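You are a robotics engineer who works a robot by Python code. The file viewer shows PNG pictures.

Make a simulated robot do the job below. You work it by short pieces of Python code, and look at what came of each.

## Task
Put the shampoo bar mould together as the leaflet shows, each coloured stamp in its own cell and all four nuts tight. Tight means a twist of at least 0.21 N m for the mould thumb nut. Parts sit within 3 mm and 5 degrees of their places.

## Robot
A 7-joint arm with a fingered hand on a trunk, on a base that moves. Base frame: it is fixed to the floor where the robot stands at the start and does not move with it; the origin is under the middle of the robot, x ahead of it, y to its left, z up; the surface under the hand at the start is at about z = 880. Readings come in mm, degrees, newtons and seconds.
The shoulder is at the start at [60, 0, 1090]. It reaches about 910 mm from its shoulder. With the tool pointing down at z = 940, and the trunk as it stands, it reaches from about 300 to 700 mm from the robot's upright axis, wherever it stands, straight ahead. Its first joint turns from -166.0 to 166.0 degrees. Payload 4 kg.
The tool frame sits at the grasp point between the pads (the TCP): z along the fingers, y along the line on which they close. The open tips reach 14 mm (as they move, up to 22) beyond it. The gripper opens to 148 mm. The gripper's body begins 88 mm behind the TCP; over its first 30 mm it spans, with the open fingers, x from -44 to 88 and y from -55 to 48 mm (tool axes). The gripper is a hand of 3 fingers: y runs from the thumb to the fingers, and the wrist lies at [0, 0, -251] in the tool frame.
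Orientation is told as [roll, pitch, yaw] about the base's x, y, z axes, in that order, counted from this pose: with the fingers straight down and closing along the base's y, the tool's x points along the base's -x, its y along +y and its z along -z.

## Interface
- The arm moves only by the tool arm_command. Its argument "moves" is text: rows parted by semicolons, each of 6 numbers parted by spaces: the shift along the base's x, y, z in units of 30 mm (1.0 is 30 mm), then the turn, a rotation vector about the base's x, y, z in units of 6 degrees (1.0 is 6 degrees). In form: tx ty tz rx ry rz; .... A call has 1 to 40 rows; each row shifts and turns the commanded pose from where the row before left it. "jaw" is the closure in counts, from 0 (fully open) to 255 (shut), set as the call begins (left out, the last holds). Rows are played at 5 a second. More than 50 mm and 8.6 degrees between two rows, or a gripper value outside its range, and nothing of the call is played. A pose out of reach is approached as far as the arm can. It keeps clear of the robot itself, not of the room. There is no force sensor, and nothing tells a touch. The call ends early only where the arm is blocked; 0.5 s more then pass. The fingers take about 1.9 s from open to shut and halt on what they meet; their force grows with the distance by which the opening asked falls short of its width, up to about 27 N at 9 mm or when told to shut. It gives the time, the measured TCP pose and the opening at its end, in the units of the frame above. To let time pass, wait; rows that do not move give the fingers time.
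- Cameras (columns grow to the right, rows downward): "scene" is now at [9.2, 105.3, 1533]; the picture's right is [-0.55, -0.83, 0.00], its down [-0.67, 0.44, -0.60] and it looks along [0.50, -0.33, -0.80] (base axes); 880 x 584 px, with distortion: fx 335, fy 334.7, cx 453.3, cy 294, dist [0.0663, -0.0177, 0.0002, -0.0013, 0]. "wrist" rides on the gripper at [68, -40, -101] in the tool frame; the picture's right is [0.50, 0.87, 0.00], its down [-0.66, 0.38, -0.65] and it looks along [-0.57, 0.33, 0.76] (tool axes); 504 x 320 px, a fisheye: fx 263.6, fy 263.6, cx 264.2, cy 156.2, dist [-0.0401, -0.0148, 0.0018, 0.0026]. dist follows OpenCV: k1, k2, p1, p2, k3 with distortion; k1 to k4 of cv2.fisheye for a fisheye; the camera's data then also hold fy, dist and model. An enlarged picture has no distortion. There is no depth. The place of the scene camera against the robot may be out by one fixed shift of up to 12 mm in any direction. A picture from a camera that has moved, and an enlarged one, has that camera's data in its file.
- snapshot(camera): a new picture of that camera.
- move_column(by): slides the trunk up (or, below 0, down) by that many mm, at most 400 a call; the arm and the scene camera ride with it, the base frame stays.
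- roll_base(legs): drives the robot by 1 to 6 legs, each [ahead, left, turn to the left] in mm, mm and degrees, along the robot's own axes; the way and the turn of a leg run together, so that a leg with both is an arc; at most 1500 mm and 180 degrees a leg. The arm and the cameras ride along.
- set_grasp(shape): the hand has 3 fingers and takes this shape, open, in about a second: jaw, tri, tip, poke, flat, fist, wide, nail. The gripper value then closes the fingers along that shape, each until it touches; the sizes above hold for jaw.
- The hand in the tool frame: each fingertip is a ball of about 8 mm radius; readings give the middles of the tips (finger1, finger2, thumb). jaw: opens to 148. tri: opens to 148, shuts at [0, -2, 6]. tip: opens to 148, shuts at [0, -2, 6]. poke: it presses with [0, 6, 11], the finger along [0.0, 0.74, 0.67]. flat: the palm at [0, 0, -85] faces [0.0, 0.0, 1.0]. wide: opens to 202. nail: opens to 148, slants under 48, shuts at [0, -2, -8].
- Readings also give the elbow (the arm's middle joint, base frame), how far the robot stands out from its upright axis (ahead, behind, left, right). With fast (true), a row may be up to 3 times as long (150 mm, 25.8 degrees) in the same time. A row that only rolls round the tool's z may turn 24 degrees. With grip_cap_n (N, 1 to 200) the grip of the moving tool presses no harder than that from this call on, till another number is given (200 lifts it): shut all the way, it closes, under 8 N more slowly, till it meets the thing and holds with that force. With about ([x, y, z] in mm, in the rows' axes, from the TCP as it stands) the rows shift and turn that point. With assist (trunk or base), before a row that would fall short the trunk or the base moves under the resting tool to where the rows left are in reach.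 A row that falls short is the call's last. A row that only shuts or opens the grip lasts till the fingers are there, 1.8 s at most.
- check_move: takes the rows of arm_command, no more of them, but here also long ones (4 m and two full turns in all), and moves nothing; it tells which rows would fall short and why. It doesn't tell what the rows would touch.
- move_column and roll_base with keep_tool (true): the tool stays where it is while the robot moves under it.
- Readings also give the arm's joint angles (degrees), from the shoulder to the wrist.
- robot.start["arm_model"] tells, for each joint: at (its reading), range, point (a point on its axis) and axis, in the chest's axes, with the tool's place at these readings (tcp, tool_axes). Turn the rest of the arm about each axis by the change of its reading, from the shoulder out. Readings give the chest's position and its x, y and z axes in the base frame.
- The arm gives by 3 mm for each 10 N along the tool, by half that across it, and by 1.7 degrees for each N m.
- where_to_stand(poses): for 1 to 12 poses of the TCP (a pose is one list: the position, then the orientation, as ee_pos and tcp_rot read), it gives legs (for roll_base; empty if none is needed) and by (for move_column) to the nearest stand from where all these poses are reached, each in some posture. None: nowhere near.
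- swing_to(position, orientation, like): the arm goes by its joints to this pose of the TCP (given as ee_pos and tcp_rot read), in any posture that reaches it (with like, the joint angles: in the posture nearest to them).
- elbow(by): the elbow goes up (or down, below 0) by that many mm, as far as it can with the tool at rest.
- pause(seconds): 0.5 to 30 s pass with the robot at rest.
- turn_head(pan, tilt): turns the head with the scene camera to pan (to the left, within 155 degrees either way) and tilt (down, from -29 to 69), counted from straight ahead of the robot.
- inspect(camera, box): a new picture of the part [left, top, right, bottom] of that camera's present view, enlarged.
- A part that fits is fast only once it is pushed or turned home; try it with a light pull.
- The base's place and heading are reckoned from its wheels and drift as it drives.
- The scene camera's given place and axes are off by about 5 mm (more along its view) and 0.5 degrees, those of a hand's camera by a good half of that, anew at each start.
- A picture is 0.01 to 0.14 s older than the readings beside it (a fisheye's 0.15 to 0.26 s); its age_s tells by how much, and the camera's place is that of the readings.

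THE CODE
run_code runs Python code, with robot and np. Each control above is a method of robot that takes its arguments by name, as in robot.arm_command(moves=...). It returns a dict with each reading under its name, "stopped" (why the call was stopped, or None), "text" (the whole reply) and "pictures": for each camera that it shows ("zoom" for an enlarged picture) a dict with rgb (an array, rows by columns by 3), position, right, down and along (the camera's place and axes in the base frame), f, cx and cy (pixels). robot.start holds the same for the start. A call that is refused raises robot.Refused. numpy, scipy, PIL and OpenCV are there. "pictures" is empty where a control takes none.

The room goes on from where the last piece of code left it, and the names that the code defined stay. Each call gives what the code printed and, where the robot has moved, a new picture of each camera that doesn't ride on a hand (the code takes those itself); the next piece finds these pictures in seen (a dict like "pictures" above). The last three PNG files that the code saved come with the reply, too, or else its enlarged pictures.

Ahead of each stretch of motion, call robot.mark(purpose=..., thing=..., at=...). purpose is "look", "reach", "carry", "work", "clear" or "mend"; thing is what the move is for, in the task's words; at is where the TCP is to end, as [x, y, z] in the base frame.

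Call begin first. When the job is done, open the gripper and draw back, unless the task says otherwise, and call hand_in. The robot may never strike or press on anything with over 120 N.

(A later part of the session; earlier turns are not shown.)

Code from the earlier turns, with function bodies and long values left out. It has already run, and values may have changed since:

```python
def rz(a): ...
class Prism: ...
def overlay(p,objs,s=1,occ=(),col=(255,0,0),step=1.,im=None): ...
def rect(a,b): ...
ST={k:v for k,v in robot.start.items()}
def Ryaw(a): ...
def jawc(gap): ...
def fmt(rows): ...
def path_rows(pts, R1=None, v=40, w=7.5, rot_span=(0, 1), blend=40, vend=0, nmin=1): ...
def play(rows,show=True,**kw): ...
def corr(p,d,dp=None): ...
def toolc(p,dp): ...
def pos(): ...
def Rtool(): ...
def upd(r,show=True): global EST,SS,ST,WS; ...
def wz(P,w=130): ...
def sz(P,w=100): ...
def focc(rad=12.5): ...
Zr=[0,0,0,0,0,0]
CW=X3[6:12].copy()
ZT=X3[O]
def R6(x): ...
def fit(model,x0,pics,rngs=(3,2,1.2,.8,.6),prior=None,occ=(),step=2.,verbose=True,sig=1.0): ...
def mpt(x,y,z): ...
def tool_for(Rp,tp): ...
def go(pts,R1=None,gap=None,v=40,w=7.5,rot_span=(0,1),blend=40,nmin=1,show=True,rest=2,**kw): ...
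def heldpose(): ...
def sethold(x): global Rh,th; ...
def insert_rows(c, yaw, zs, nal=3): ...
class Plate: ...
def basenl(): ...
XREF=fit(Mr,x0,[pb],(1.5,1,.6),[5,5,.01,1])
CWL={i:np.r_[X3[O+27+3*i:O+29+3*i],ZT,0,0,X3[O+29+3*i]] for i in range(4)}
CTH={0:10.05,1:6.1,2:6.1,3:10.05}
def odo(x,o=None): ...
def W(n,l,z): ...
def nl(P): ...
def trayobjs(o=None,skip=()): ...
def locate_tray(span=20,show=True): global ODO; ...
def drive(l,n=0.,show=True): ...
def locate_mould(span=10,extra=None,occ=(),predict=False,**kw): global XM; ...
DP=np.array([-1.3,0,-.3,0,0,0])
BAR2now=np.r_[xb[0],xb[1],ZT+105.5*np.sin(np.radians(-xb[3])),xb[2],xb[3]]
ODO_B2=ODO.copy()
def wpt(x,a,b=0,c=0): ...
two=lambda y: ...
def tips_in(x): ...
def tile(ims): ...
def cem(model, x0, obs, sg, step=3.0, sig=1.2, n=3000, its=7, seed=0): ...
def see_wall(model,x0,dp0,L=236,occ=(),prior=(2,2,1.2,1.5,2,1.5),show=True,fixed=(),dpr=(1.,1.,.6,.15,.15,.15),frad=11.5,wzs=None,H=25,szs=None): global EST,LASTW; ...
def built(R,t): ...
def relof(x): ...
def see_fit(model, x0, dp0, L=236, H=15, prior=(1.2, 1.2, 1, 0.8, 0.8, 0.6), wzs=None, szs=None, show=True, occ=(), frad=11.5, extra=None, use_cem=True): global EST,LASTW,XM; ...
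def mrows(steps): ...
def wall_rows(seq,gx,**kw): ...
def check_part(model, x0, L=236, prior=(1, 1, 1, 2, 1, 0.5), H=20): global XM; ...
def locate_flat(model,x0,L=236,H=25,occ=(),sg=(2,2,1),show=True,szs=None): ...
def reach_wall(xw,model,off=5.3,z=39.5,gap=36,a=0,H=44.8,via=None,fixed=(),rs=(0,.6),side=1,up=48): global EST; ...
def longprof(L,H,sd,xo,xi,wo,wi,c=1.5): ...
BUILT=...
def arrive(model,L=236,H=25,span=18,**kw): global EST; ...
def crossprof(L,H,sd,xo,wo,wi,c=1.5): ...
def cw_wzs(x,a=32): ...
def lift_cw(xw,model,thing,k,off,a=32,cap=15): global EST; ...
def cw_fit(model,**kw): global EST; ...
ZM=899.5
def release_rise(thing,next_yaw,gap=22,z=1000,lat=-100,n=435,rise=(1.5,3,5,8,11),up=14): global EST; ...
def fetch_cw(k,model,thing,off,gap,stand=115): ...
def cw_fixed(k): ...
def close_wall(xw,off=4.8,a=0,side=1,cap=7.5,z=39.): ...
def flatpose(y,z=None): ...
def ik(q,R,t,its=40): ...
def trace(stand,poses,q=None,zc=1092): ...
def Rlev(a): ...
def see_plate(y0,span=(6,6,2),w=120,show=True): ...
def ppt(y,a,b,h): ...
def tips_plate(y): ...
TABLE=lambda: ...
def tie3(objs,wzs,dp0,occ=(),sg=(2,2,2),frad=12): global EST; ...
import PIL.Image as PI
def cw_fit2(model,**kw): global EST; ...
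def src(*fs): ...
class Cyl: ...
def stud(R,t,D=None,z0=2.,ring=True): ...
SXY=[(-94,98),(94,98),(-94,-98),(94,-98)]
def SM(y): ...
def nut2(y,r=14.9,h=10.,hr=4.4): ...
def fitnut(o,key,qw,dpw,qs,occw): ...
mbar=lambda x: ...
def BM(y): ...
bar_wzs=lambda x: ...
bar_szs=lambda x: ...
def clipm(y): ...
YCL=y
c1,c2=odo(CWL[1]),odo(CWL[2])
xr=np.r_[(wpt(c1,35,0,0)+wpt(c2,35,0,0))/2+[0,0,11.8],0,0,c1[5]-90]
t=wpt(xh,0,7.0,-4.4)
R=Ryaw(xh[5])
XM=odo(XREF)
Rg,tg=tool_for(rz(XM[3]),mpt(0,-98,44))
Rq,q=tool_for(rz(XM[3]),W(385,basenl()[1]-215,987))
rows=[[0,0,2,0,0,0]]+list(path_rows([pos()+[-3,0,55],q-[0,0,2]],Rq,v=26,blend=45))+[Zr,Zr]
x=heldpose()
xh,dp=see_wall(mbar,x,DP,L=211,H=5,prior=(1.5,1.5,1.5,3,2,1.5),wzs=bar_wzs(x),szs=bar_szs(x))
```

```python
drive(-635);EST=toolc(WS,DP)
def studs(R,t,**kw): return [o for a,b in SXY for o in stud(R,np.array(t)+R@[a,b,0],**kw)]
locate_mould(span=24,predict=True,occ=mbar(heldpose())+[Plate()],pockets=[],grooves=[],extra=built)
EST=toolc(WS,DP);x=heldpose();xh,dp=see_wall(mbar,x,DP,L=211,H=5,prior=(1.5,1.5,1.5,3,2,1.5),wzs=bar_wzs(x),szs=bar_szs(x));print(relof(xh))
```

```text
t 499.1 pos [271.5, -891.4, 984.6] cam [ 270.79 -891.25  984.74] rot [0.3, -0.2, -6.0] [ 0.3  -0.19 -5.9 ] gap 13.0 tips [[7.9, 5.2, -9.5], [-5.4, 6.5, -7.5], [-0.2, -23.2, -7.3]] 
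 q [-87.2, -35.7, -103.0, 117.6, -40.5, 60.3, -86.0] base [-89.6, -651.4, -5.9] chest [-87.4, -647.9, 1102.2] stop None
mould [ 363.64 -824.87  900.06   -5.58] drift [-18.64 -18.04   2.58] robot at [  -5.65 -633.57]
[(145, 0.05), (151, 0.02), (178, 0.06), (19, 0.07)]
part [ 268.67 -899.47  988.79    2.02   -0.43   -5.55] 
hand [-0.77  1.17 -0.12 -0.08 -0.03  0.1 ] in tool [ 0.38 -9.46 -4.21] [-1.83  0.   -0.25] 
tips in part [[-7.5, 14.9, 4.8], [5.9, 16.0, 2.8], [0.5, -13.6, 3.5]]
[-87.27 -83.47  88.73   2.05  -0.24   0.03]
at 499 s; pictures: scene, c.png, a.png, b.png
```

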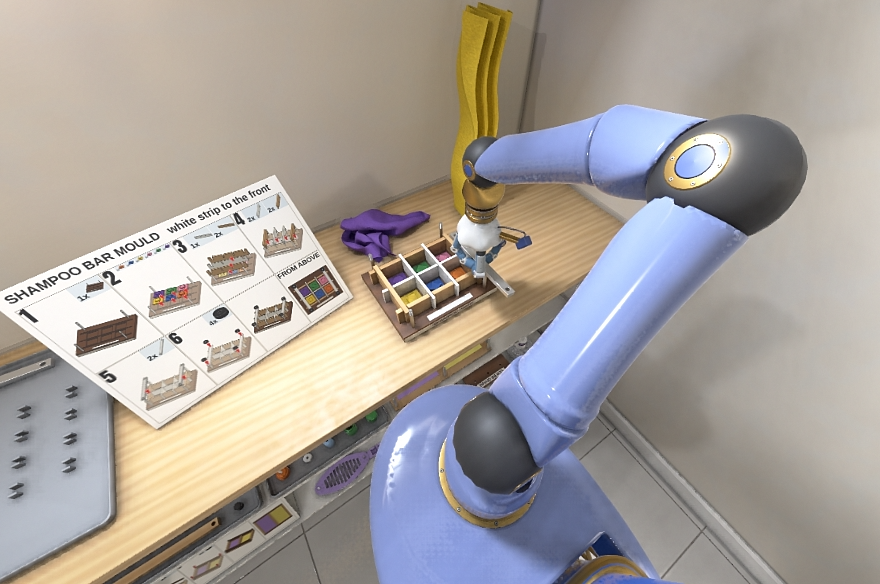

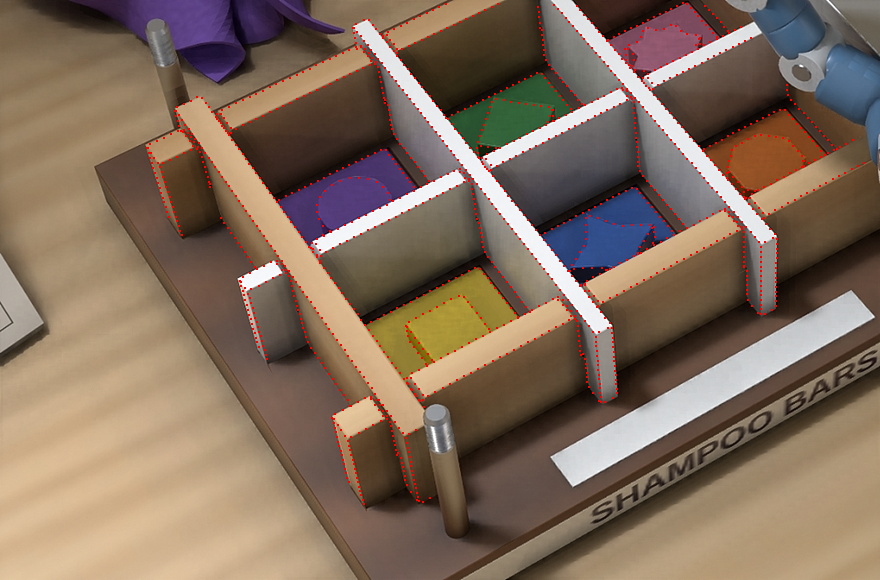

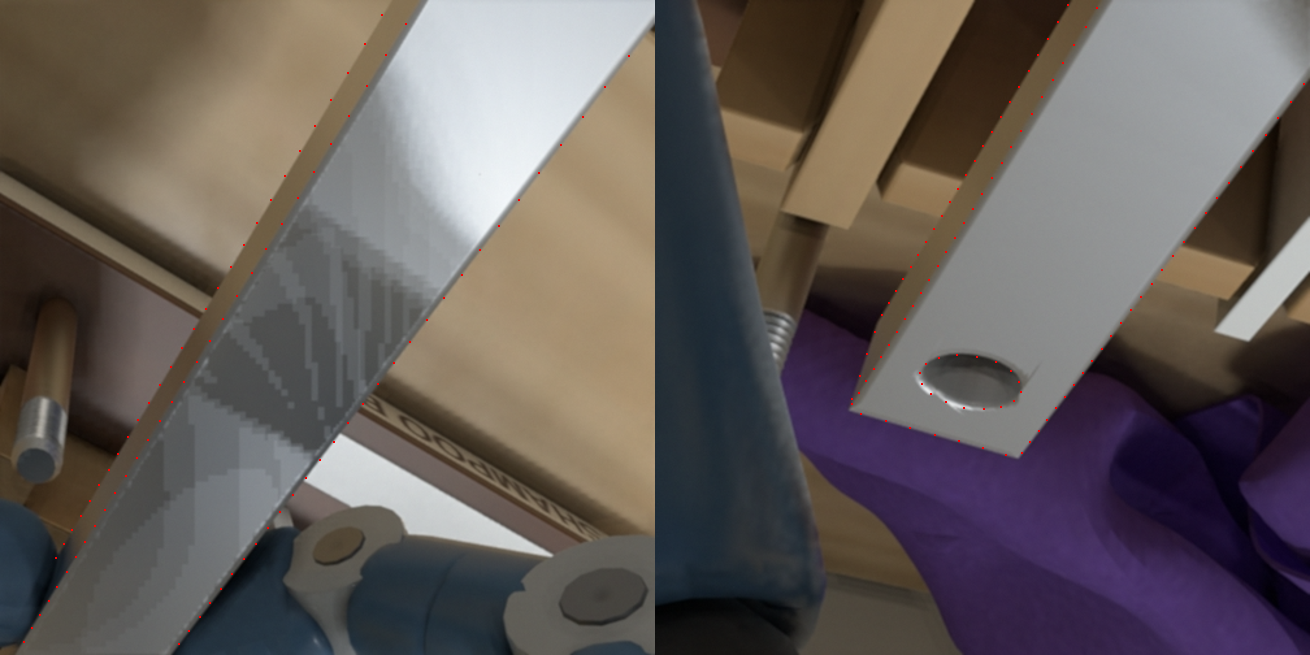

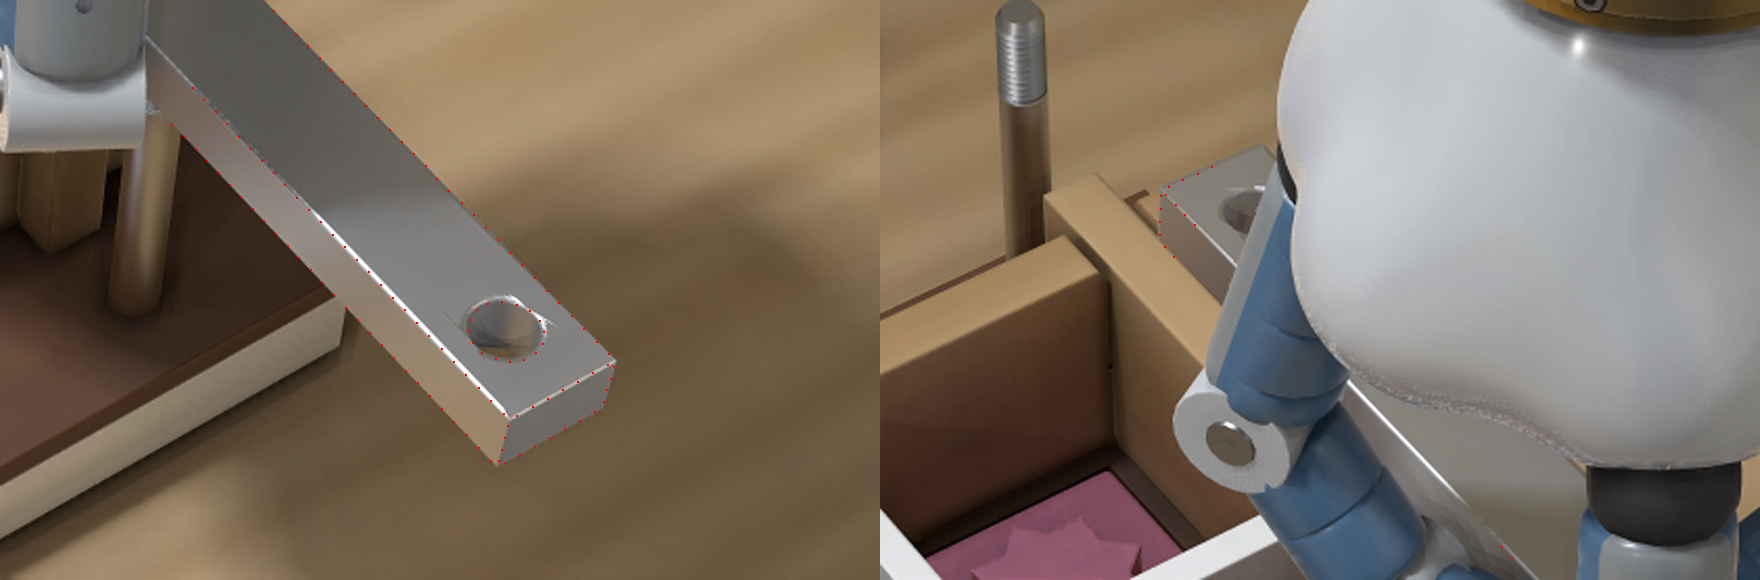

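```python
def bar_fit(prior=(1.2,1.2,1.2,1.5,1,.6),yb=None):
    global EST
    EST=toolc(WS,dp);x=heldpose()
    xx,d,rel=see_fit(mbar,x,dp,L=188,H=5,prior=prior,wzs=[(wpt(x,-48,-12,0),165),(wpt(x,80,0,0),100)],szs=[(wpt(x,-88,0,-8),48),(wpt(x,88,0,-8),48)],extra=lambda R,t:studs(R,t,ring=False))
    return xx,d,rel
Rg,tg=tool_for(rz(XM[3]),mpt(0,-98,70.5));go([tg+[-8,0,16],tg],Rg,v=18,w=2,rot_span=(0,.6),blend=14);xh,dp,rel=bar_fit()
```

```text
t 501.4 pos [357.7, -915.6, 966.1] cam [ 355.36 -914.99  966.79] rot [-1.8, 0.1, -5.7] [-1.77  0.2  -5.79] gap 13.0 tips [[7.9, 5.2, -9.5], [-5.4, 6.5, -7.5], [-0.2, -23.2, -7.3]] 
 q [-107.0, -45.2, -113.7, 101.2, -47.5, 65.7, -81.3] base [-89.6, -651.3, -5.9] chest [-87.3, -648.1, 1102.2] stop None
[(370, 0.1), (153, 0.1), (350, 0.08), (41, 0.07), (2171, 0.14)]
mould [ 363.4  -824.55  900.59   -5.63] hand [-1.29  0.86  0.58  0.09  0.25  0.06] 
in tool [-0.4  -9.22 -2.96] [-1.35 -0.45 -0.16] 
in mould frame [ -0.1  -99.19  70.01  -0.35   0.02   0.06] ends [[93.9, -99.09, 69.99], [-94.1, -99.28, 70.04]]
at 501 s; pictures: scene, a.png, b.png
```

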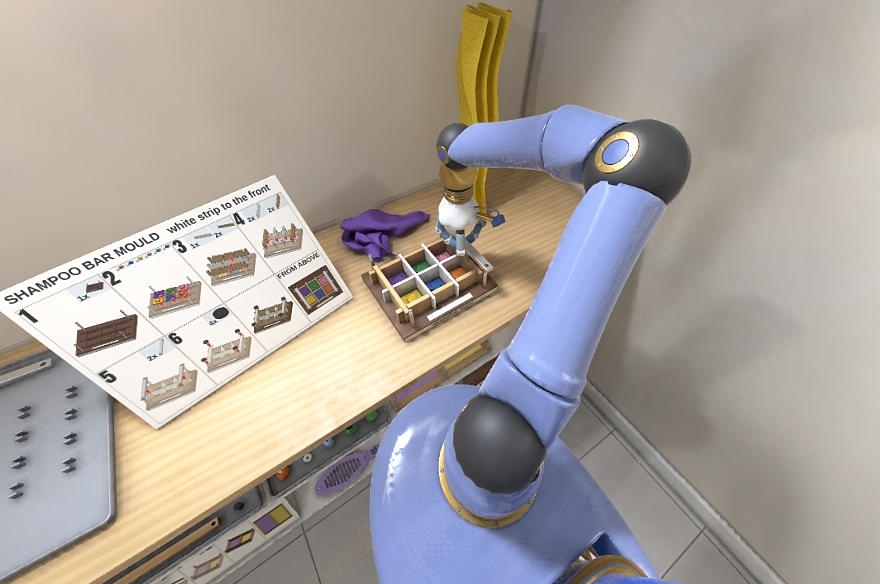

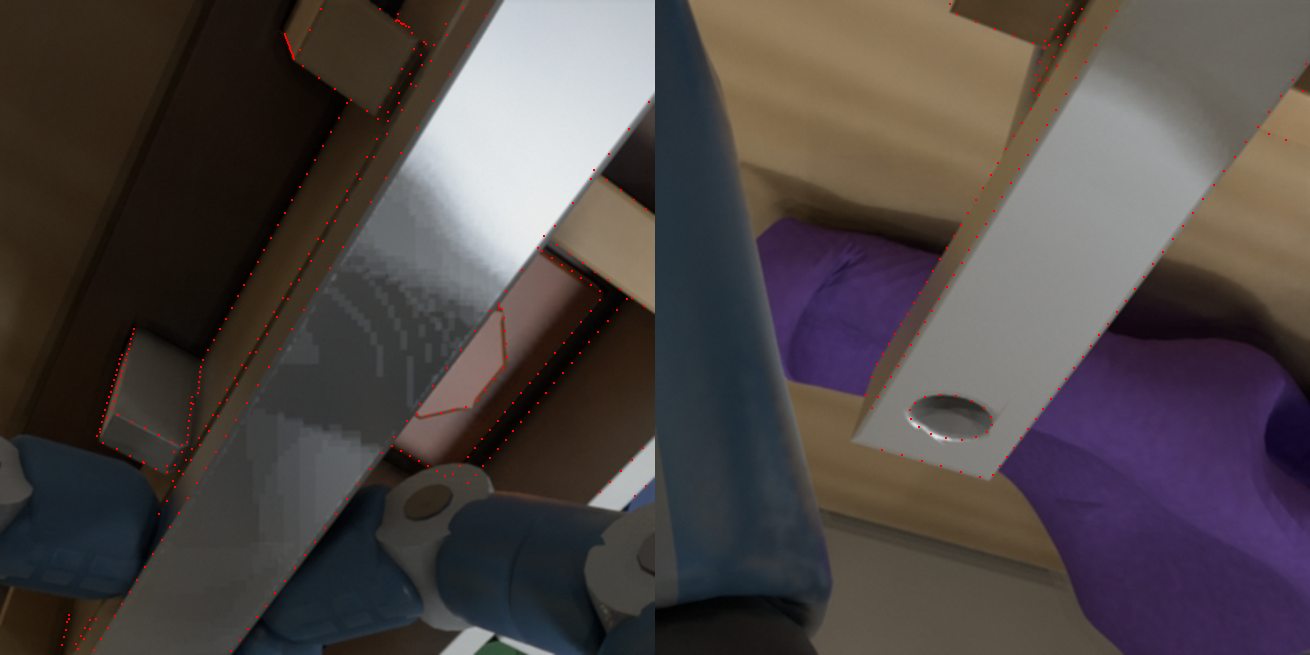

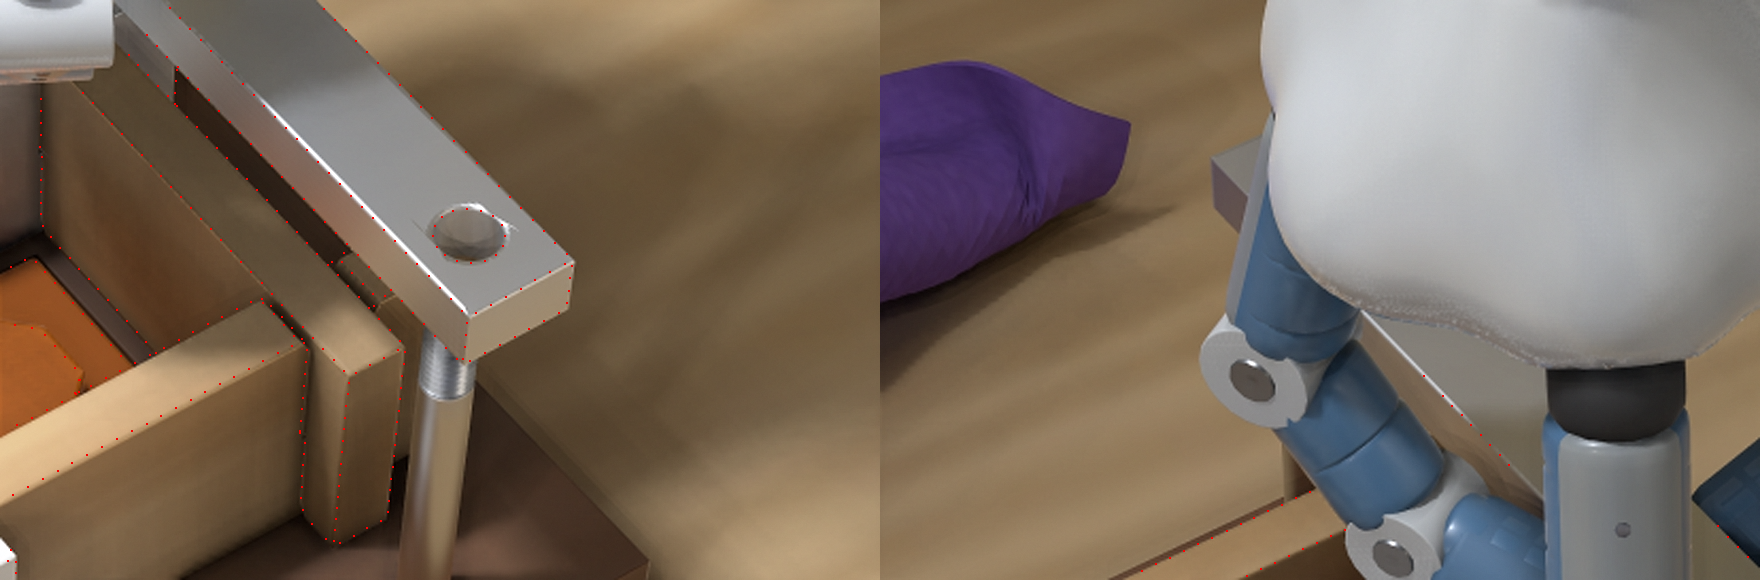

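```python
play(list(insert_rows((0,-98),0,[69.5,68,66,63.5,60.5,58],nal=2))+[Zr,Zr]);xh,dp,rel=bar_fit(prior=(1.2,1.2,1.5,1.5,2,.6))
```

```text
t 503.1 pos [356.5, -913.0, 953.3] cam [ 356.11 -912.68  954.26] rot [-1.4, -0.1, -5.8] [-1.37 -0.15 -5.9 ] gap 13.0 tips [[7.7, 5.4, -8.9], [-4.6, 5.2, -7.9], [-0.2, -23.2, -7.3]] 
 q [-107.1, -46.2, -114.4, 102.3, -48.5, 64.1, -80.6] base [-89.6, -651.3, -5.9] chest [-87.4, -648.1, 1102.2] stop None
[(298, 0.09), (180, 0.07), (334, 0.11), (58, 0.07), (2103, 0.14)]
mould [ 363.19 -824.43  900.89   -5.64] hand [-1.61 -0.26  1.01  0.18  0.42  0.05] 
in tool [-0.11 -9.22 -2.39] [-1.67 -1.47 -0.72] 
in mould frame [  0.14 -98.1   56.98   0.44  -1.17   0.52] ends [[94.12, -97.26, 58.91], [-93.84, -98.94, 55.05]]
at 503 s; pictures: scene, a.png, b.png
```

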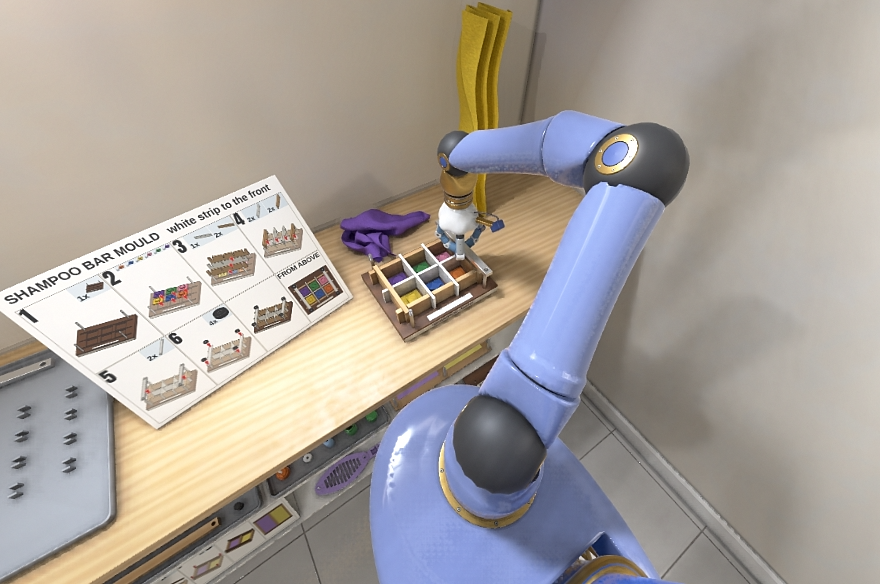

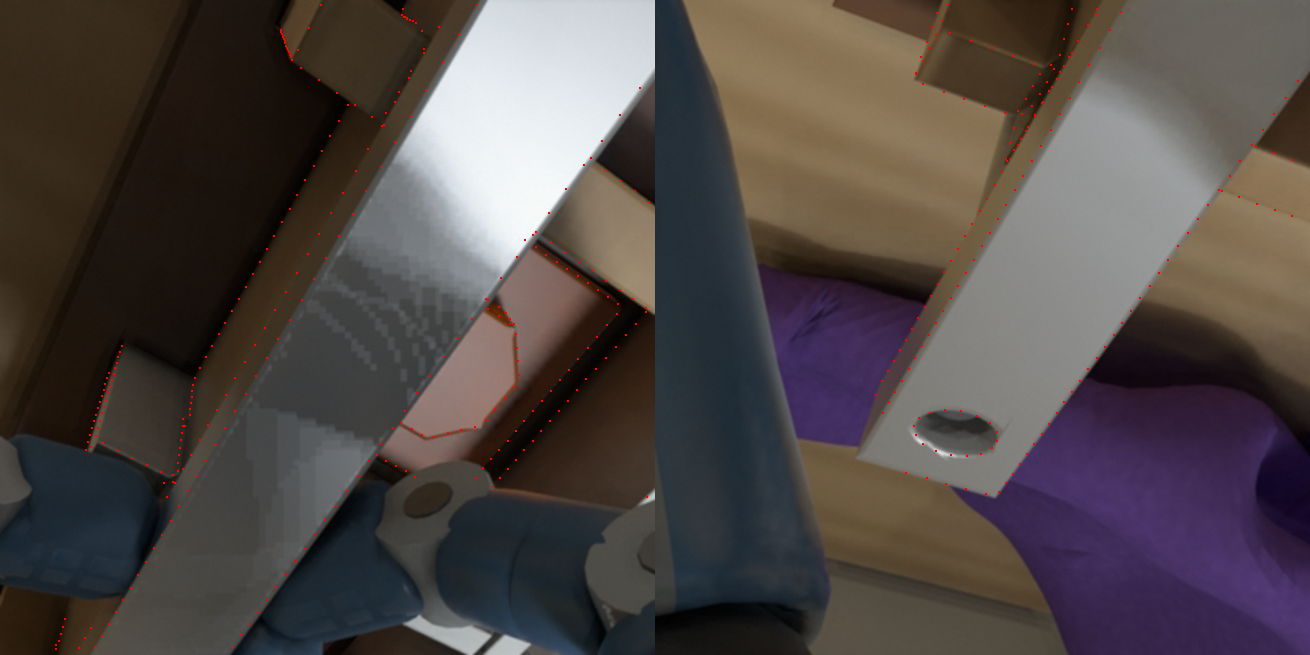

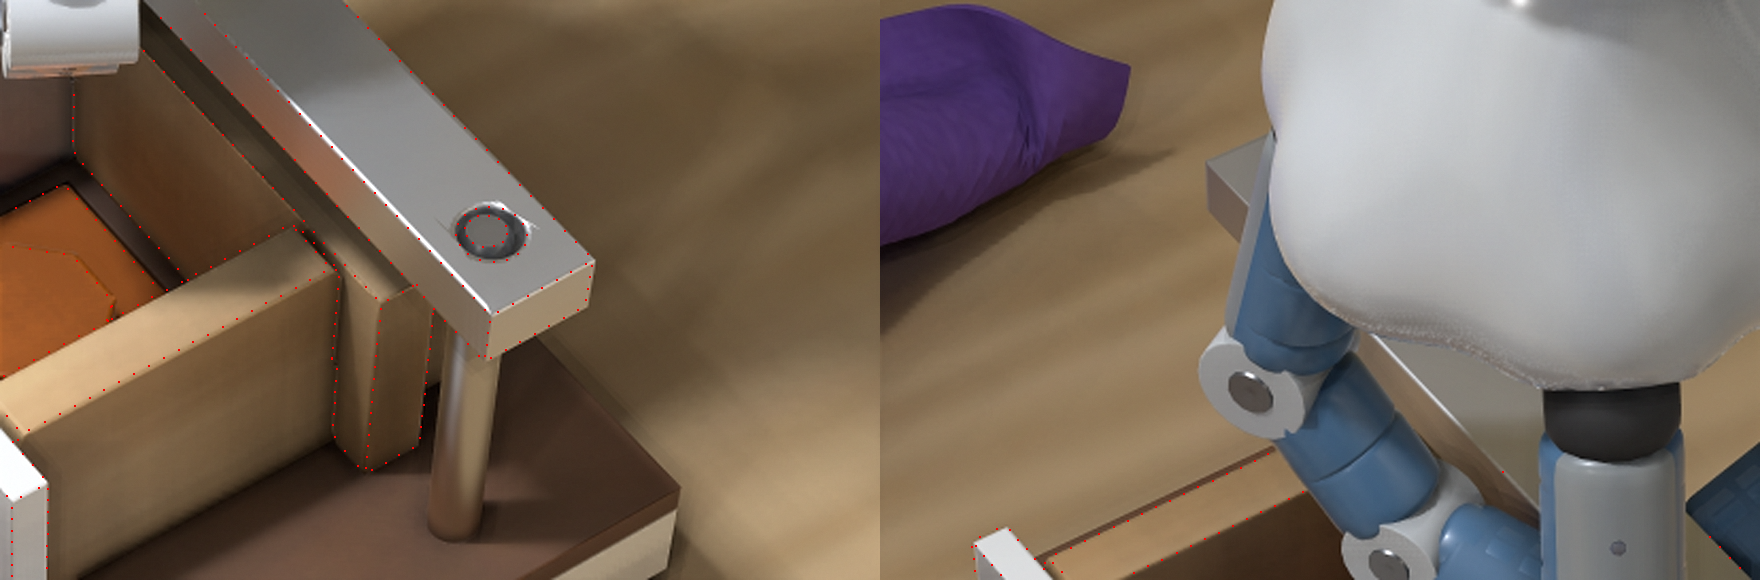

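```python
play([[0,0,-d,0,0,0] for d in (2.5,3.5,3.3,2.2)]+[Zr]);print(relof(heldpose()))
PI.fromarray(sz(mpt(-50,-98,45),80)['rgb']).save('b.png')
print({k:v for k,v in ST.items() if k not in ('text',)})
def reodo(x,o0):
    x=np.array(x,float);x[:3]=rz(-o0[2])@(x[:3]-[o0[0],o0[1],0]);x[5]-=o0[2];return x
BAR2=reodo([BAR2now[0],BAR2now[1],BAR2now[2],0,BAR2now[4],BAR2now[3]],ODO_B2);x2=odo(BAR2);print(BAR2,nl(x2[:3]))
print(robot.where_to_stand(poses=[[*map(float,wpt(x2,0,7.5,-4)),0,0,float(x2[5])]]))
```

```text
t 504.3 pos [357.3, -913.3, 941.5] cam [ 356.42 -913.71  942.73] rot [-1.3, -0.2, -6.0] [-1.33 -0.18 -5.98] gap 13.4 tips [[7.7, 5.4, -8.9], [-4.6, 5.2, -7.9], [-0.2, -23.2, -7.3]] 
 q [-107.8, -47.3, -115.5, 102.7, -49.7, 62.9, -79.7] base [-89.6, -651.3, -5.9] chest [-87.3, -648.2, 1102.2] stop None
[  2.08 -98.67  44.45   0.35  -1.65   0.39]
{'stopped': None, 't': 504.3, 'ee_pos': [357.3, -913.3, 941.5], 'tcp_rot': [-1.3, -0.2, -6.0], 'finger_gap': 13.4, 'shape': 'nail', 'fingertips': [[7.7, 5.4, -8.9], [-4.6, 5.2, -7.9], [-0.2, -23.2, -7.3]], 'joint angles': [-107.8, -47.3, -115.5, 102.7, -49.7, 62.9, -79.7], 'elbow': [55.3, -900.5, 1321.3], 'trunk travel left (down, up)': [-537.0, 53.0], 'robot x, y, heading': [-89.6, -651.3, -5.9], 'stands out': [528.0, 338.0, 327.0, 309.0], 'chest position': [-87.3, -648.2, 1102.2], 'chest axes': [[0.9944, -0.106, -0.0001], [0.106, 0.9944, 0.0001], [0.0001, -0.0001, 1.0]], 'head pan, tilt': [-33.4, 53.4], 'pictures': {'scene': {'position': array([   9.2,  105.3, 1533. ]), 'right': array([-0.55, -0.83,  0.  ]), 'down': array([-0.67,  0.44, -0.6 ]), 'along': array([ 0.5 , -0.33, -0.8 ]), 'f': 335.0, 'cx': 453.3, 'cy': 294.0, 'fy': 334.7, 'dist': array([ 0.07, -0.02,  0.  , -0.  ,  0.  ]), 'model': 'radial', 'age_s': 0.033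, 'rgb': array([[[183, 174, 162],
        [183, 174, 161],
        [185, 176, 162],
        ...,
        [159, 149, 135],
        [160, 151, 136],
        [159, 151, 136]],

       [[184, 175, 164],
        [183, 174, 162],
        [185, 176, 164],
        ...,
        [159, 148, 136],
        [160, 150, 136],
        [160, 151, 136]],

       [[182, 174, 162],
        [183, 174, 163],
        [183, 174, 162],
        ...,
        [160, 149, 136],
        [160, 149, 136],
        [160, 151, 136]],

       ...,

       [[114, 109, 100],
        [131, 126, 117],
        [130, 125, 116],
        ...,
        [169, 165, 161],
        [169, 166, 161],
        [170, 166, 161]],

       [[118, 113, 105],
        [129, 125, 116],
        [130, 125, 116],
        ...,
        [170, 166, 163],
        [170, 166, 161],
        [170, 166, 161]],

       [[125, 121, 112],
        [131, 127, 117],
        [130, 125, 116],
        ...,
        [169, 165, 161],
        [169, 166, 161],
        [170, 166, 160]]], shape=(584, 880, 3), dtype=uint8)}, 'wrist': {'position': array([ 237.3, -143.9, 1306.3]), 'right': array([-0.5 ,  0.87, -0.  ]), 'down': array([0.66, 0.38, 0.65]), 'along': array([ 0.57,  0.33, -0.76]), 'f': 263.6, 'cx': 264.2, 'cy': 156.2, 'fy': 263.6, 'dist': array([-0.04, -0.01,  0.  ,  0.  ]), 'model': 'fisheye', 'age_s': 0.231, 'rgb': array([[[0, 0, 0],
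        [0, 0, 0],
        [0, 1, 1],
        ...,
        [1, 0, 0],
        [1, 0, 0],
        [0, 0, 0]],

       [[0, 1, 0],
        [0, 1, 0],
        [0, 0, 0],
        ...,
        [0, 0, 0],
        [0, 0, 0],
        [0, 0, 0]],

       [[1, 2, 0],
        [0, 0, 0],
        [0, 0, 0],
        ...,
        [0, 0, 1],
        [0, 0, 1],
        [0, 0, 0]],

       ...,

       [[1, 0, 0],
        [1, 1, 1],
        [0, 0, 0],
        ...,
        [2, 1, 2],
        [1, 1, 1],
        [2, 1, 1]],

       [[1, 0, 0],
        [1, 1, 1],
        [0, 1, 1],
        ...,
        [0, 0, 0],
        [0, 0, 0],
        [0, 0, 0]],

       [[1, 0, 0],
        [0, 0, 0],
        [0, 1, 0],
        ...,
        [0, 0, 0],
        [1, 1, 2],
        [1, 0, 1]]], shape=(320, 504, 3), dtype=uint8)}}, 'arm_model': {'at': [-58.0, -34.06, -47.84, 106.46, -24.76, 97.22, -77.77], 'range': [[-164.0, 164.0], [-84.0, 118.0], [-147.0, 147.0], [2.0, 147.0], [-164.0, 164.0], [-115.0, 115.0], [-172.0, 172.0]], 'point': [[60.0, 0.0, -161.7], [60.0, 0.0, 0.2], [30.1, -48.0, 83.8], [-6.2, -157.0, 292.8], [93.3, -151.1, 338.7], [306.6, -104.9, 366.3], [306.6, -104.9, 296.3]], 'axis': [[0.0, 0.0, -1.0], [-0.848, 0.53, 0.0], [-0.2968, -0.475, 0.8284], [-0.2438, 0.8765, 0.4152], [0.9696, 0.2101, 0.1258], [-0.2117, 0.9773, -0.0003], [0.0001, -0.0003, -1.0]], 'slides': [False, False, False, False, False, False, False], 'tcp': [306.6, -105.0, 115.7], 'tool_axes': [[-1.0, 0.0001, -0.0001], [0.0001, 1.0, -0.0003], [0.0001, -0.0003, -1.0]]}, "joints allow a turn about the tool's z of": [270.0, -100.0]}
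[713.5  -31.16 888.35   0.    -3.25  79.88] [710.53  72.17 888.35]
{'stopped': None, 'text': 'legs: [[75.0, 600.0, 0.0]]\nby: -100.0', 'legs': [[75.0, 600.0, 0.0]], 'by': -100.0, 'pictures': {}}
at 504 s; pictures: scene, b.png
```

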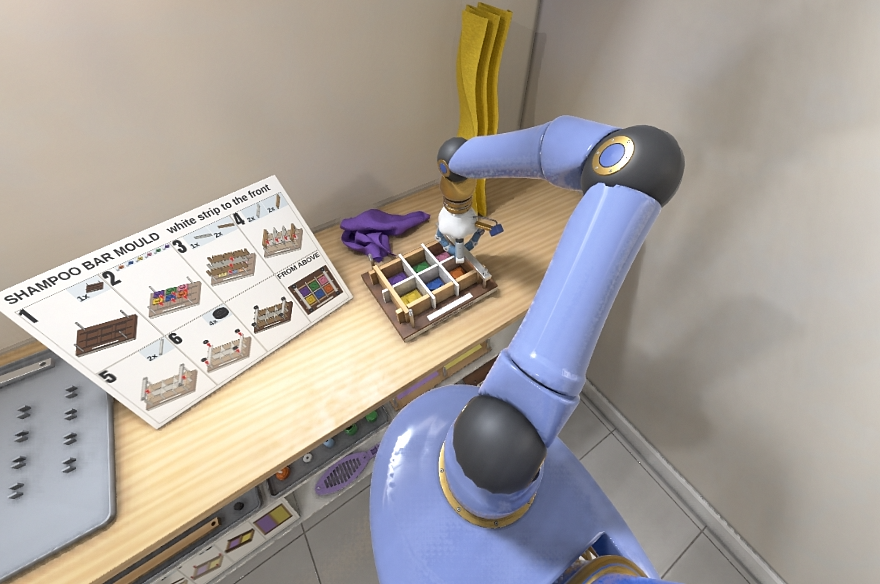

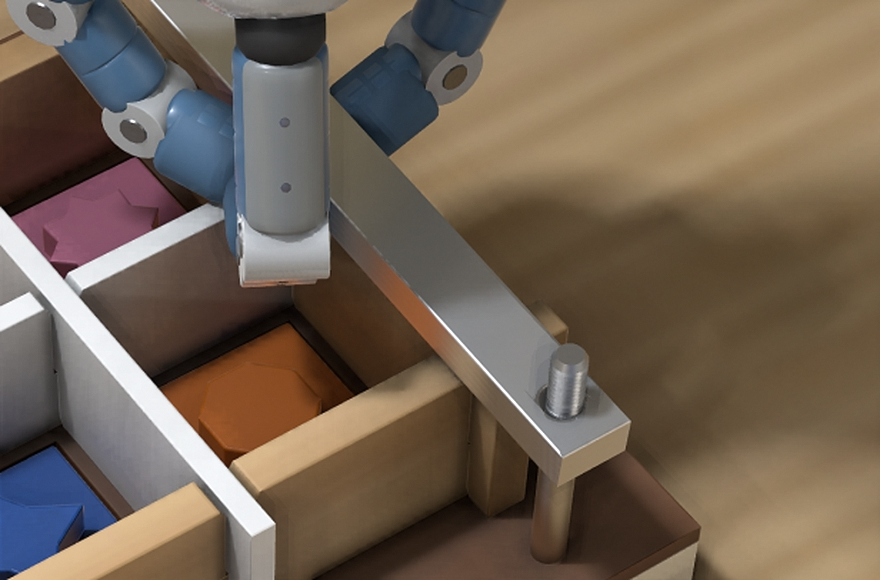

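```python
c=np.array([*ST['chest position'][:2],0]);h=ST['robot x, y, heading'][2]
for ahead,lat in ((703,0),(703,-30),(690,0),(680,0),(715,0)):
    P=[c+rz(h)@[435,-70,1000],c+rz(h)@[ahead-10,lat,950],c+rz(h)@[ahead,lat,886]]
    r=robot.check_move(moves=fmt(path_rows(P,Ryaw(h+88),v=40,rot_span=(0,.5))));print(ahead,lat,r['text'][:260])
q=trace(c[:2],[('a',Ryaw(h+88),c+rz(h)@[435,-70,1000]),('b',Ryaw(h+88),c+rz(h)@[693,0,950]),('c',Ryaw(h+88),c+rz(h)@[703,0,886])],zc=1102) if False else None
print(robot.start['text'][:1500])
```

```text
703 0 every row is in reach
fingertips at the last pose, as now bent (base frame): [[606.0, -728.0, 895.0], [608.0, -715.0, 894.0], [635.0, -724.0, 894.0]]
703 -30 every row is in reach
fingertips at the last pose, as now bent (base frame): [[604.0, -758.0, 896.0], [605.0, -745.0, 895.0], [632.0, -754.0, 895.0]]
690 0 every row is in reach
fingertips at the last pose, as now bent (base frame): [[593.0, -726.0, 895.0], [595.0, -713.0, 894.0], [622.0, -722.0, 894.0]]
680 0 every row is in reach
fingertips at the last pose, as now bent (base frame): [[583.0, -725.0, 896.0], [585.0, -712.0, 895.0], [612.0, -721.0, 895.0]]
715 0 every row is in reach
fingertips at the last pose, as now bent (base frame): [[618.0, -729.0, 896.0], [620.0, -717.0, 894.0], [647.0, -725.0, 895.0]]
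t: 0.0
ee_pos: [306.3, -104.6, 1205.6]
tcp_rot: [0.0, -0.1, 0.0]
finger_gap: 147.7
shape: jaw
fingertips: [[70.9, 41.0, 6.1], [-71.3, 40.5, 5.8], [0.4, -81.7, 5.9]]
joint angles: [-58.0, -34.1, -47.8, 106.5, -24.8, 97.2, -77.8]
elbow: [-3.9, -156.6, 1382.8]
trunk travel left (down, up): [-525.0, 65.0]
robot x, y, heading: [0.9, 2.8, -0.1]
stands out: [389.0, 285.0, 301.0, 261.0]
chest position: [0.6, -0.8, 1088.9]
chest axes: [[1.0, 0.0, 0.0], [0.0, 1.0, 0.0], [0.0, 0.0, 1.0]]
head pan, tilt: [-33.4, 53.4]
at 504 s; pictures: scene
```

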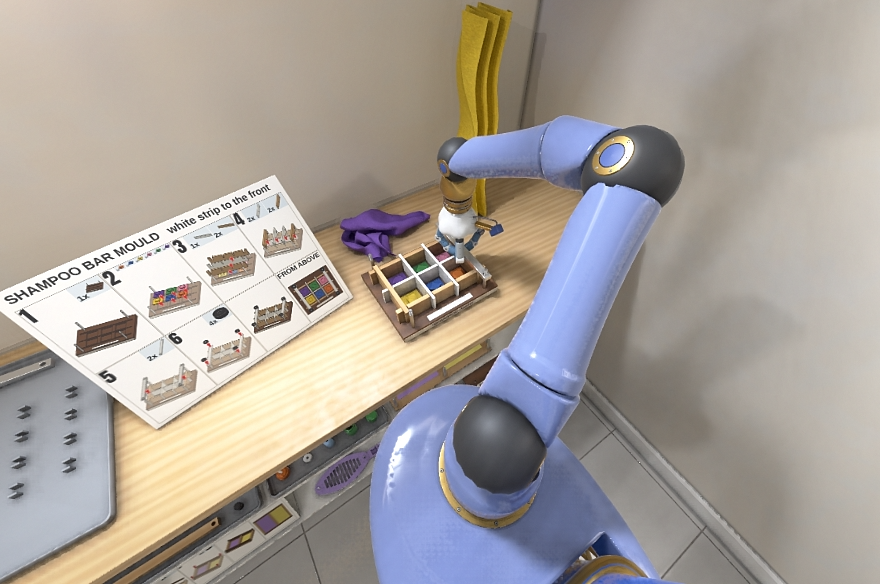

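```python
def release2(thing,next_yaw,gap,z=1000,lat=-70,n=430,wait=2,rise=(2,5,9,12),up=18):
    global EST
    p0=pos();q=W(n,basenl()[1]+lat,z);robot.mark(purpose='clear',thing=thing,at=list(map(float,q)))
    R=Rtool();EST=(R,p0+[0,0,sum(rise)])
    rows=[Zr]*wait+[[0,0,d,0,0,0] for d in rise]+list(path_rows([EST[1]+[0,0,up],q],Ryaw(next_yaw),v=25,w=8.3,blend=14))
    play(rows,jaw=jawc(gap))
release2('bar',x2[5],43,lat=-40)
XM[2]=ZM;locate_mould(span=1.5,occ=[Plate()],pockets=[],grooves=[],extra=built)
x=check_part(mbar,[0,-98,40.7,0,0,0],L=270,prior=(1,1,1,1.5,1,.5),H=5)
```

```text
t 509.7 pos [342.4, -731.3, 998.0] cam [ 341.93 -729.82  999.6 ] rot [-0.1, 0.4, 82.5] [-0.08  0.38 82.33] gap 42.0 tips [[25.0, 15.5, -7.9], [-25.3, 15.3, -8.5], [-0.6, -30.0, -8.1]] 
 q [-110.3, -48.9, -89.3, 117.4, -52.4, 73.1, -136.4] base [-89.6, -651.3, -5.9] chest [-87.6, -648.0, 1101.8] stop None
mould [ 364.01 -824.97  899.65   -5.58] drift [-18.27 -18.15   2.58] robot at [  -6.22 -633.63]
[(433, 0.08), (642, 0.07), (1702, 0.12)]
rel [ -0.92 -96.72  41.75  -0.94   0.25  -0.14] sd [0.45 0.33 0.59 0.2  0.1  0.06] mould [ 363.71 -824.86  900.09   -5.61]
at 510 s; pictures: scene, c.png, b.png
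```

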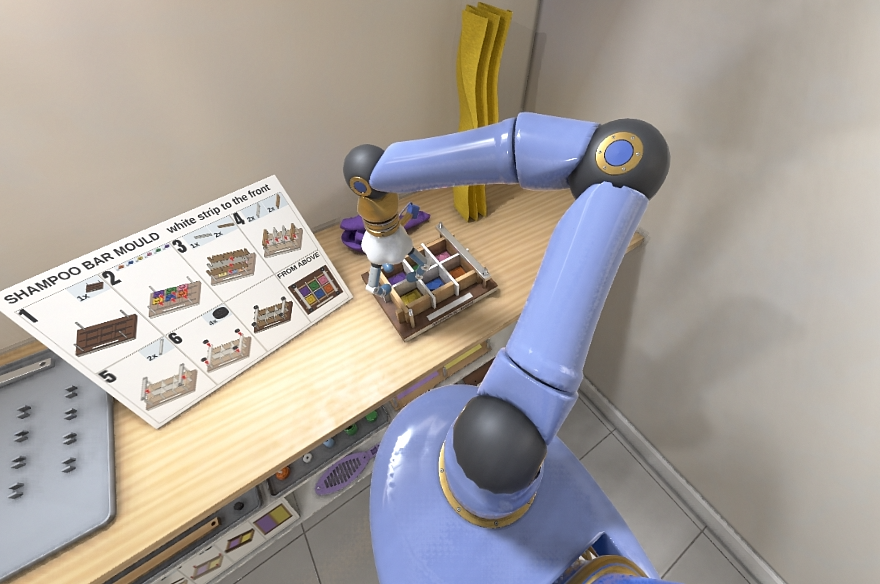

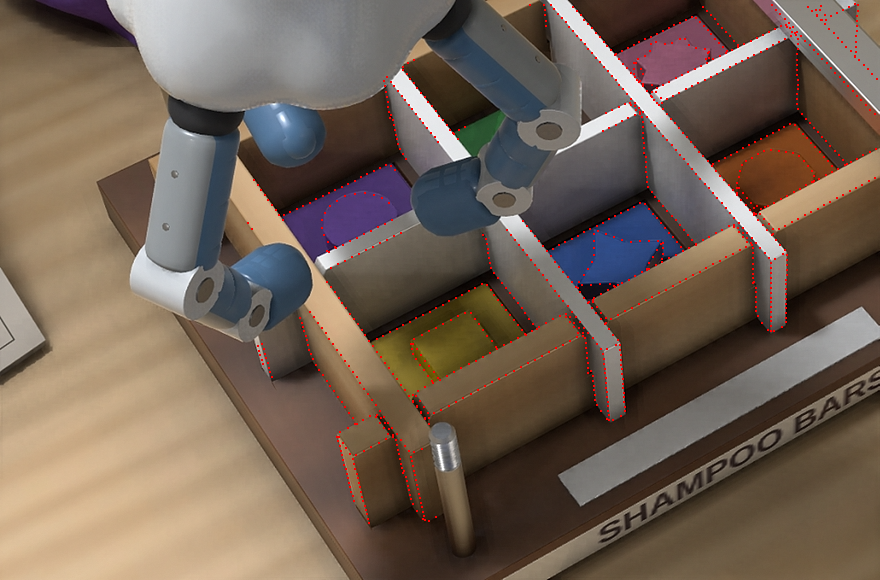

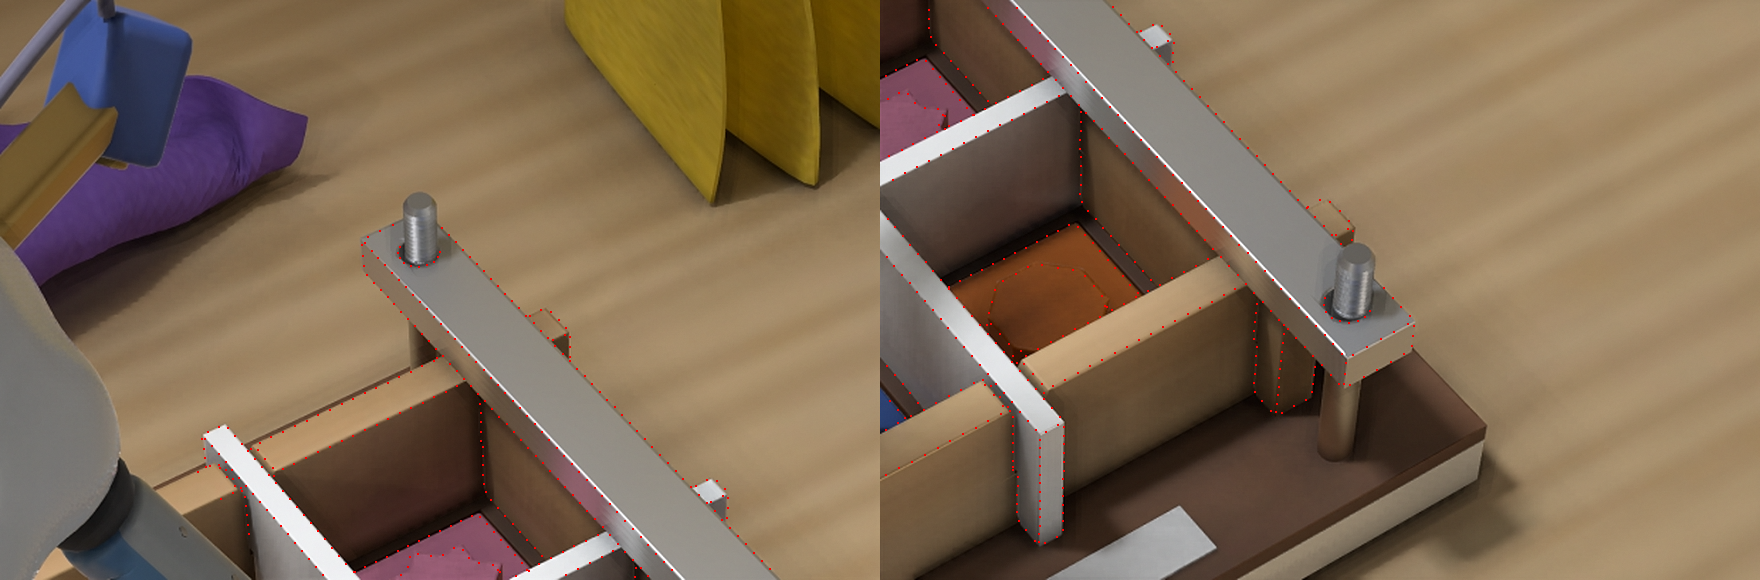

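```python
BUILT.append((mbar,np.array([-.3,-97.4,40.7,0,0,-.1])))
def clips(o=None):
    ob=[];y=YCL
    for k,c in CWL.items():
        x=odo(c,o)
        for a in (1,-1):
            for b in (1,-1): ob.append(Prism(rect(y[1],y[2])+[a*y[0],b*(CTH[k]/2+y[4]+y[2]/2)],0,y[3],R6(x),x[:3]+[y[5],y[6],0],bottom=False))
    return ob
_trayobjs0=trayobjs
def trayobjs(o=None,skip=()): return _trayobjs0(o,skip)+clips(o)
robot.mark(purpose='reach',thing='bar',at=list(map(float,wpt(odo(BAR2),0,7.5,-3))))
drive(100);locate_tray(span=24)
x2=odo(BAR2);ps=[sz(wpt(x2,a,0,5),70) for a in (65,-60)];O_=focc(13);M=lambda y:mbar([y[0],y[1],y[2],0,y[3],y[4]]);y0=x2[[0,1,2,4,5]]
y=cem(M,y0,[((lambda y,q=q:q),O_) for q in ps],[1.5,1.5,.2,.2,.6]);y=fit(M,y,ps,(1,.7,.5),[2,2,.2,.2,1],O_,1.5);print(y-y0);x2[[0,1,2,4,5]]=y
tile([overlay(q,M(y),1,O_,step=3) for q in ps]).save('b.png')
```

```text
t 514.4 pos [430.7, 1.0, 998.9] cam [430.49   1.93 999.03] rot [-0.1, 0.4, 82.6] [-0.11  0.42 82.48] gap 42.0 tips [[25.0, 15.5, -7.9], [-25.3, 15.3, -8.5], [-0.6, -30.0, -8.1]] 
 q [-110.2, -48.9, -89.3, 117.4, -52.4, 73.1, -136.4] base [-0.9, 83.8, -6.0] chest [1.7, 82.2, 1101.7] stop None
drift [-15.3  -16.35   2.74] robot at [ 7.37 99.73] heading -0.43923084784247335
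[(241, 0.19), (89, 0.21)]
fit [698.64 -13.68 888.23  -2.59  79.54] sd [0.22 0.11 0.2  0.17 0.06]
[-0.23 -0.31 -0.12  0.66 -3.07]
at 514 s; pictures: scene, c.png, b.png
```

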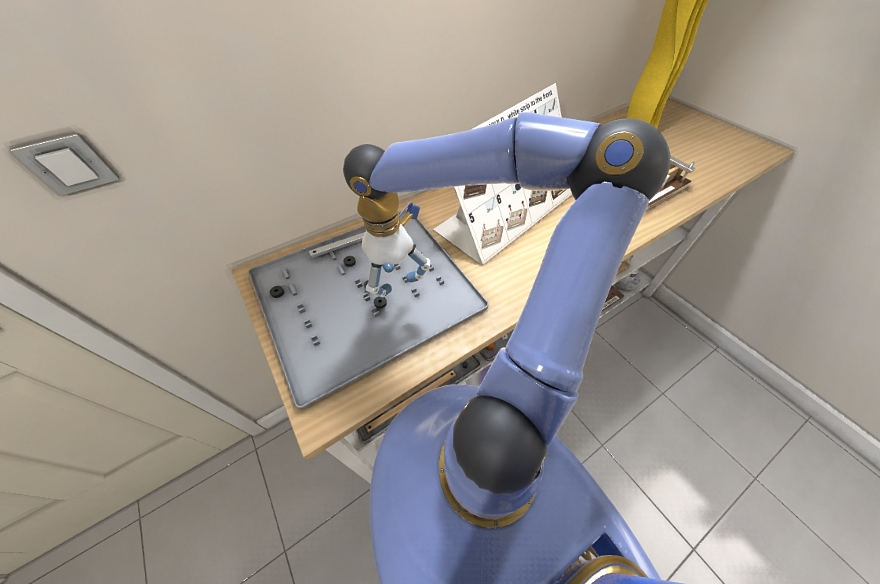

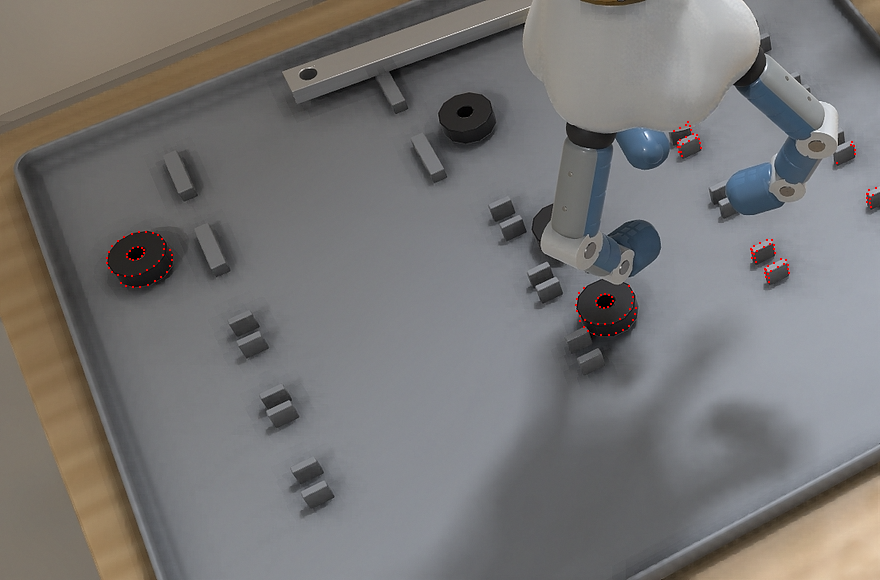

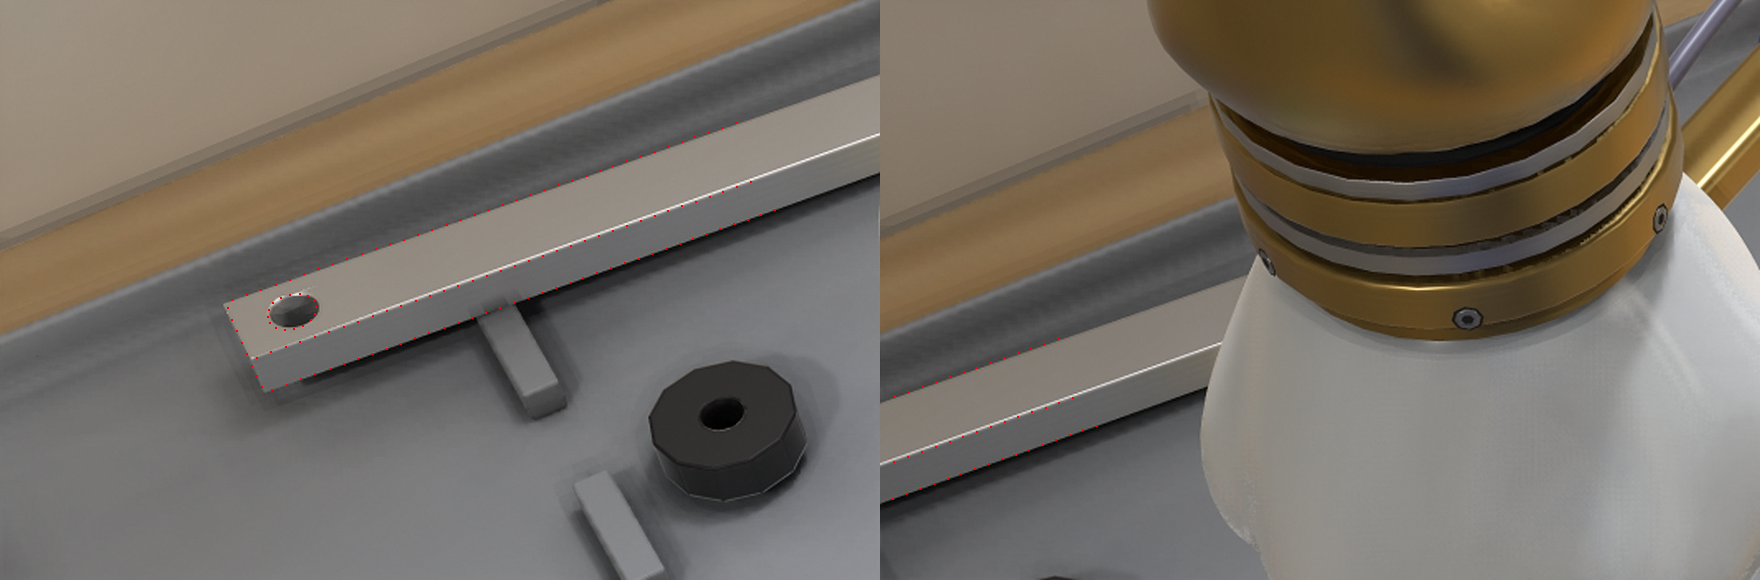

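```python
EST=toolc(WS,DP);x2=odo(BAR2)
PI.fromarray(WS['rgb']).resize((1008,640)).save('c.png')
ps=[sz(wpt(x2,70,0,5),60),sz(wpt(x2,10,0,5),60)];O_=focc(13)
def B2(y): # right end on the floor
    z=ZT+105.4*np.sin(np.radians(-y[3]));return np.array([y[0],y[1],z,0,y[3],y[2]])
for yaw0 in (82.6,80,77):
    y0=np.r_[x2[:2],yaw0,-3.25];M=lambda y:mbar(B2(y))
    y=cem(M,y0,[((lambda y,q=q:q),O_) for q in ps],[4,4,1.5,.3],n=6000,its=9);y=fit(M,y,ps,(1,.7,.5),[4,4,2,.3],O_,1.5)
tile([overlay(q,M(y),1,O_,step=3) for q in ps]).save('b.png');print(B2(y),x2)
pw=[corr(wz(wpt(x2,a,0,5),90),CW,DP) for a in (70,-70)];tile([overlay(q,M(y),1.5,O_,step=3) for q in pw]).save('a.png')
```

```text
[(247, 0.06), (202, 0.07)]
fit [701.44 -14.44  79.33  -1.66] sd [0.26 0.12 0.05 0.14]
[(247, 0.06), (202, 0.07)]
fit [701.39 -14.43  79.33  -1.69] sd [0.26 0.12 0.05 0.14]
[(248, 0.06), (203, 0.07)]
fit [701.53 -14.45  79.32  -1.61] sd [0.26 0.12 0.05 0.14]
[701.53 -14.45 885.33   0.    -1.61  79.32] [698.87 -13.37 888.35   0.    -3.25  82.62]
at 514 s; pictures: c.png, b.png, a.png
```

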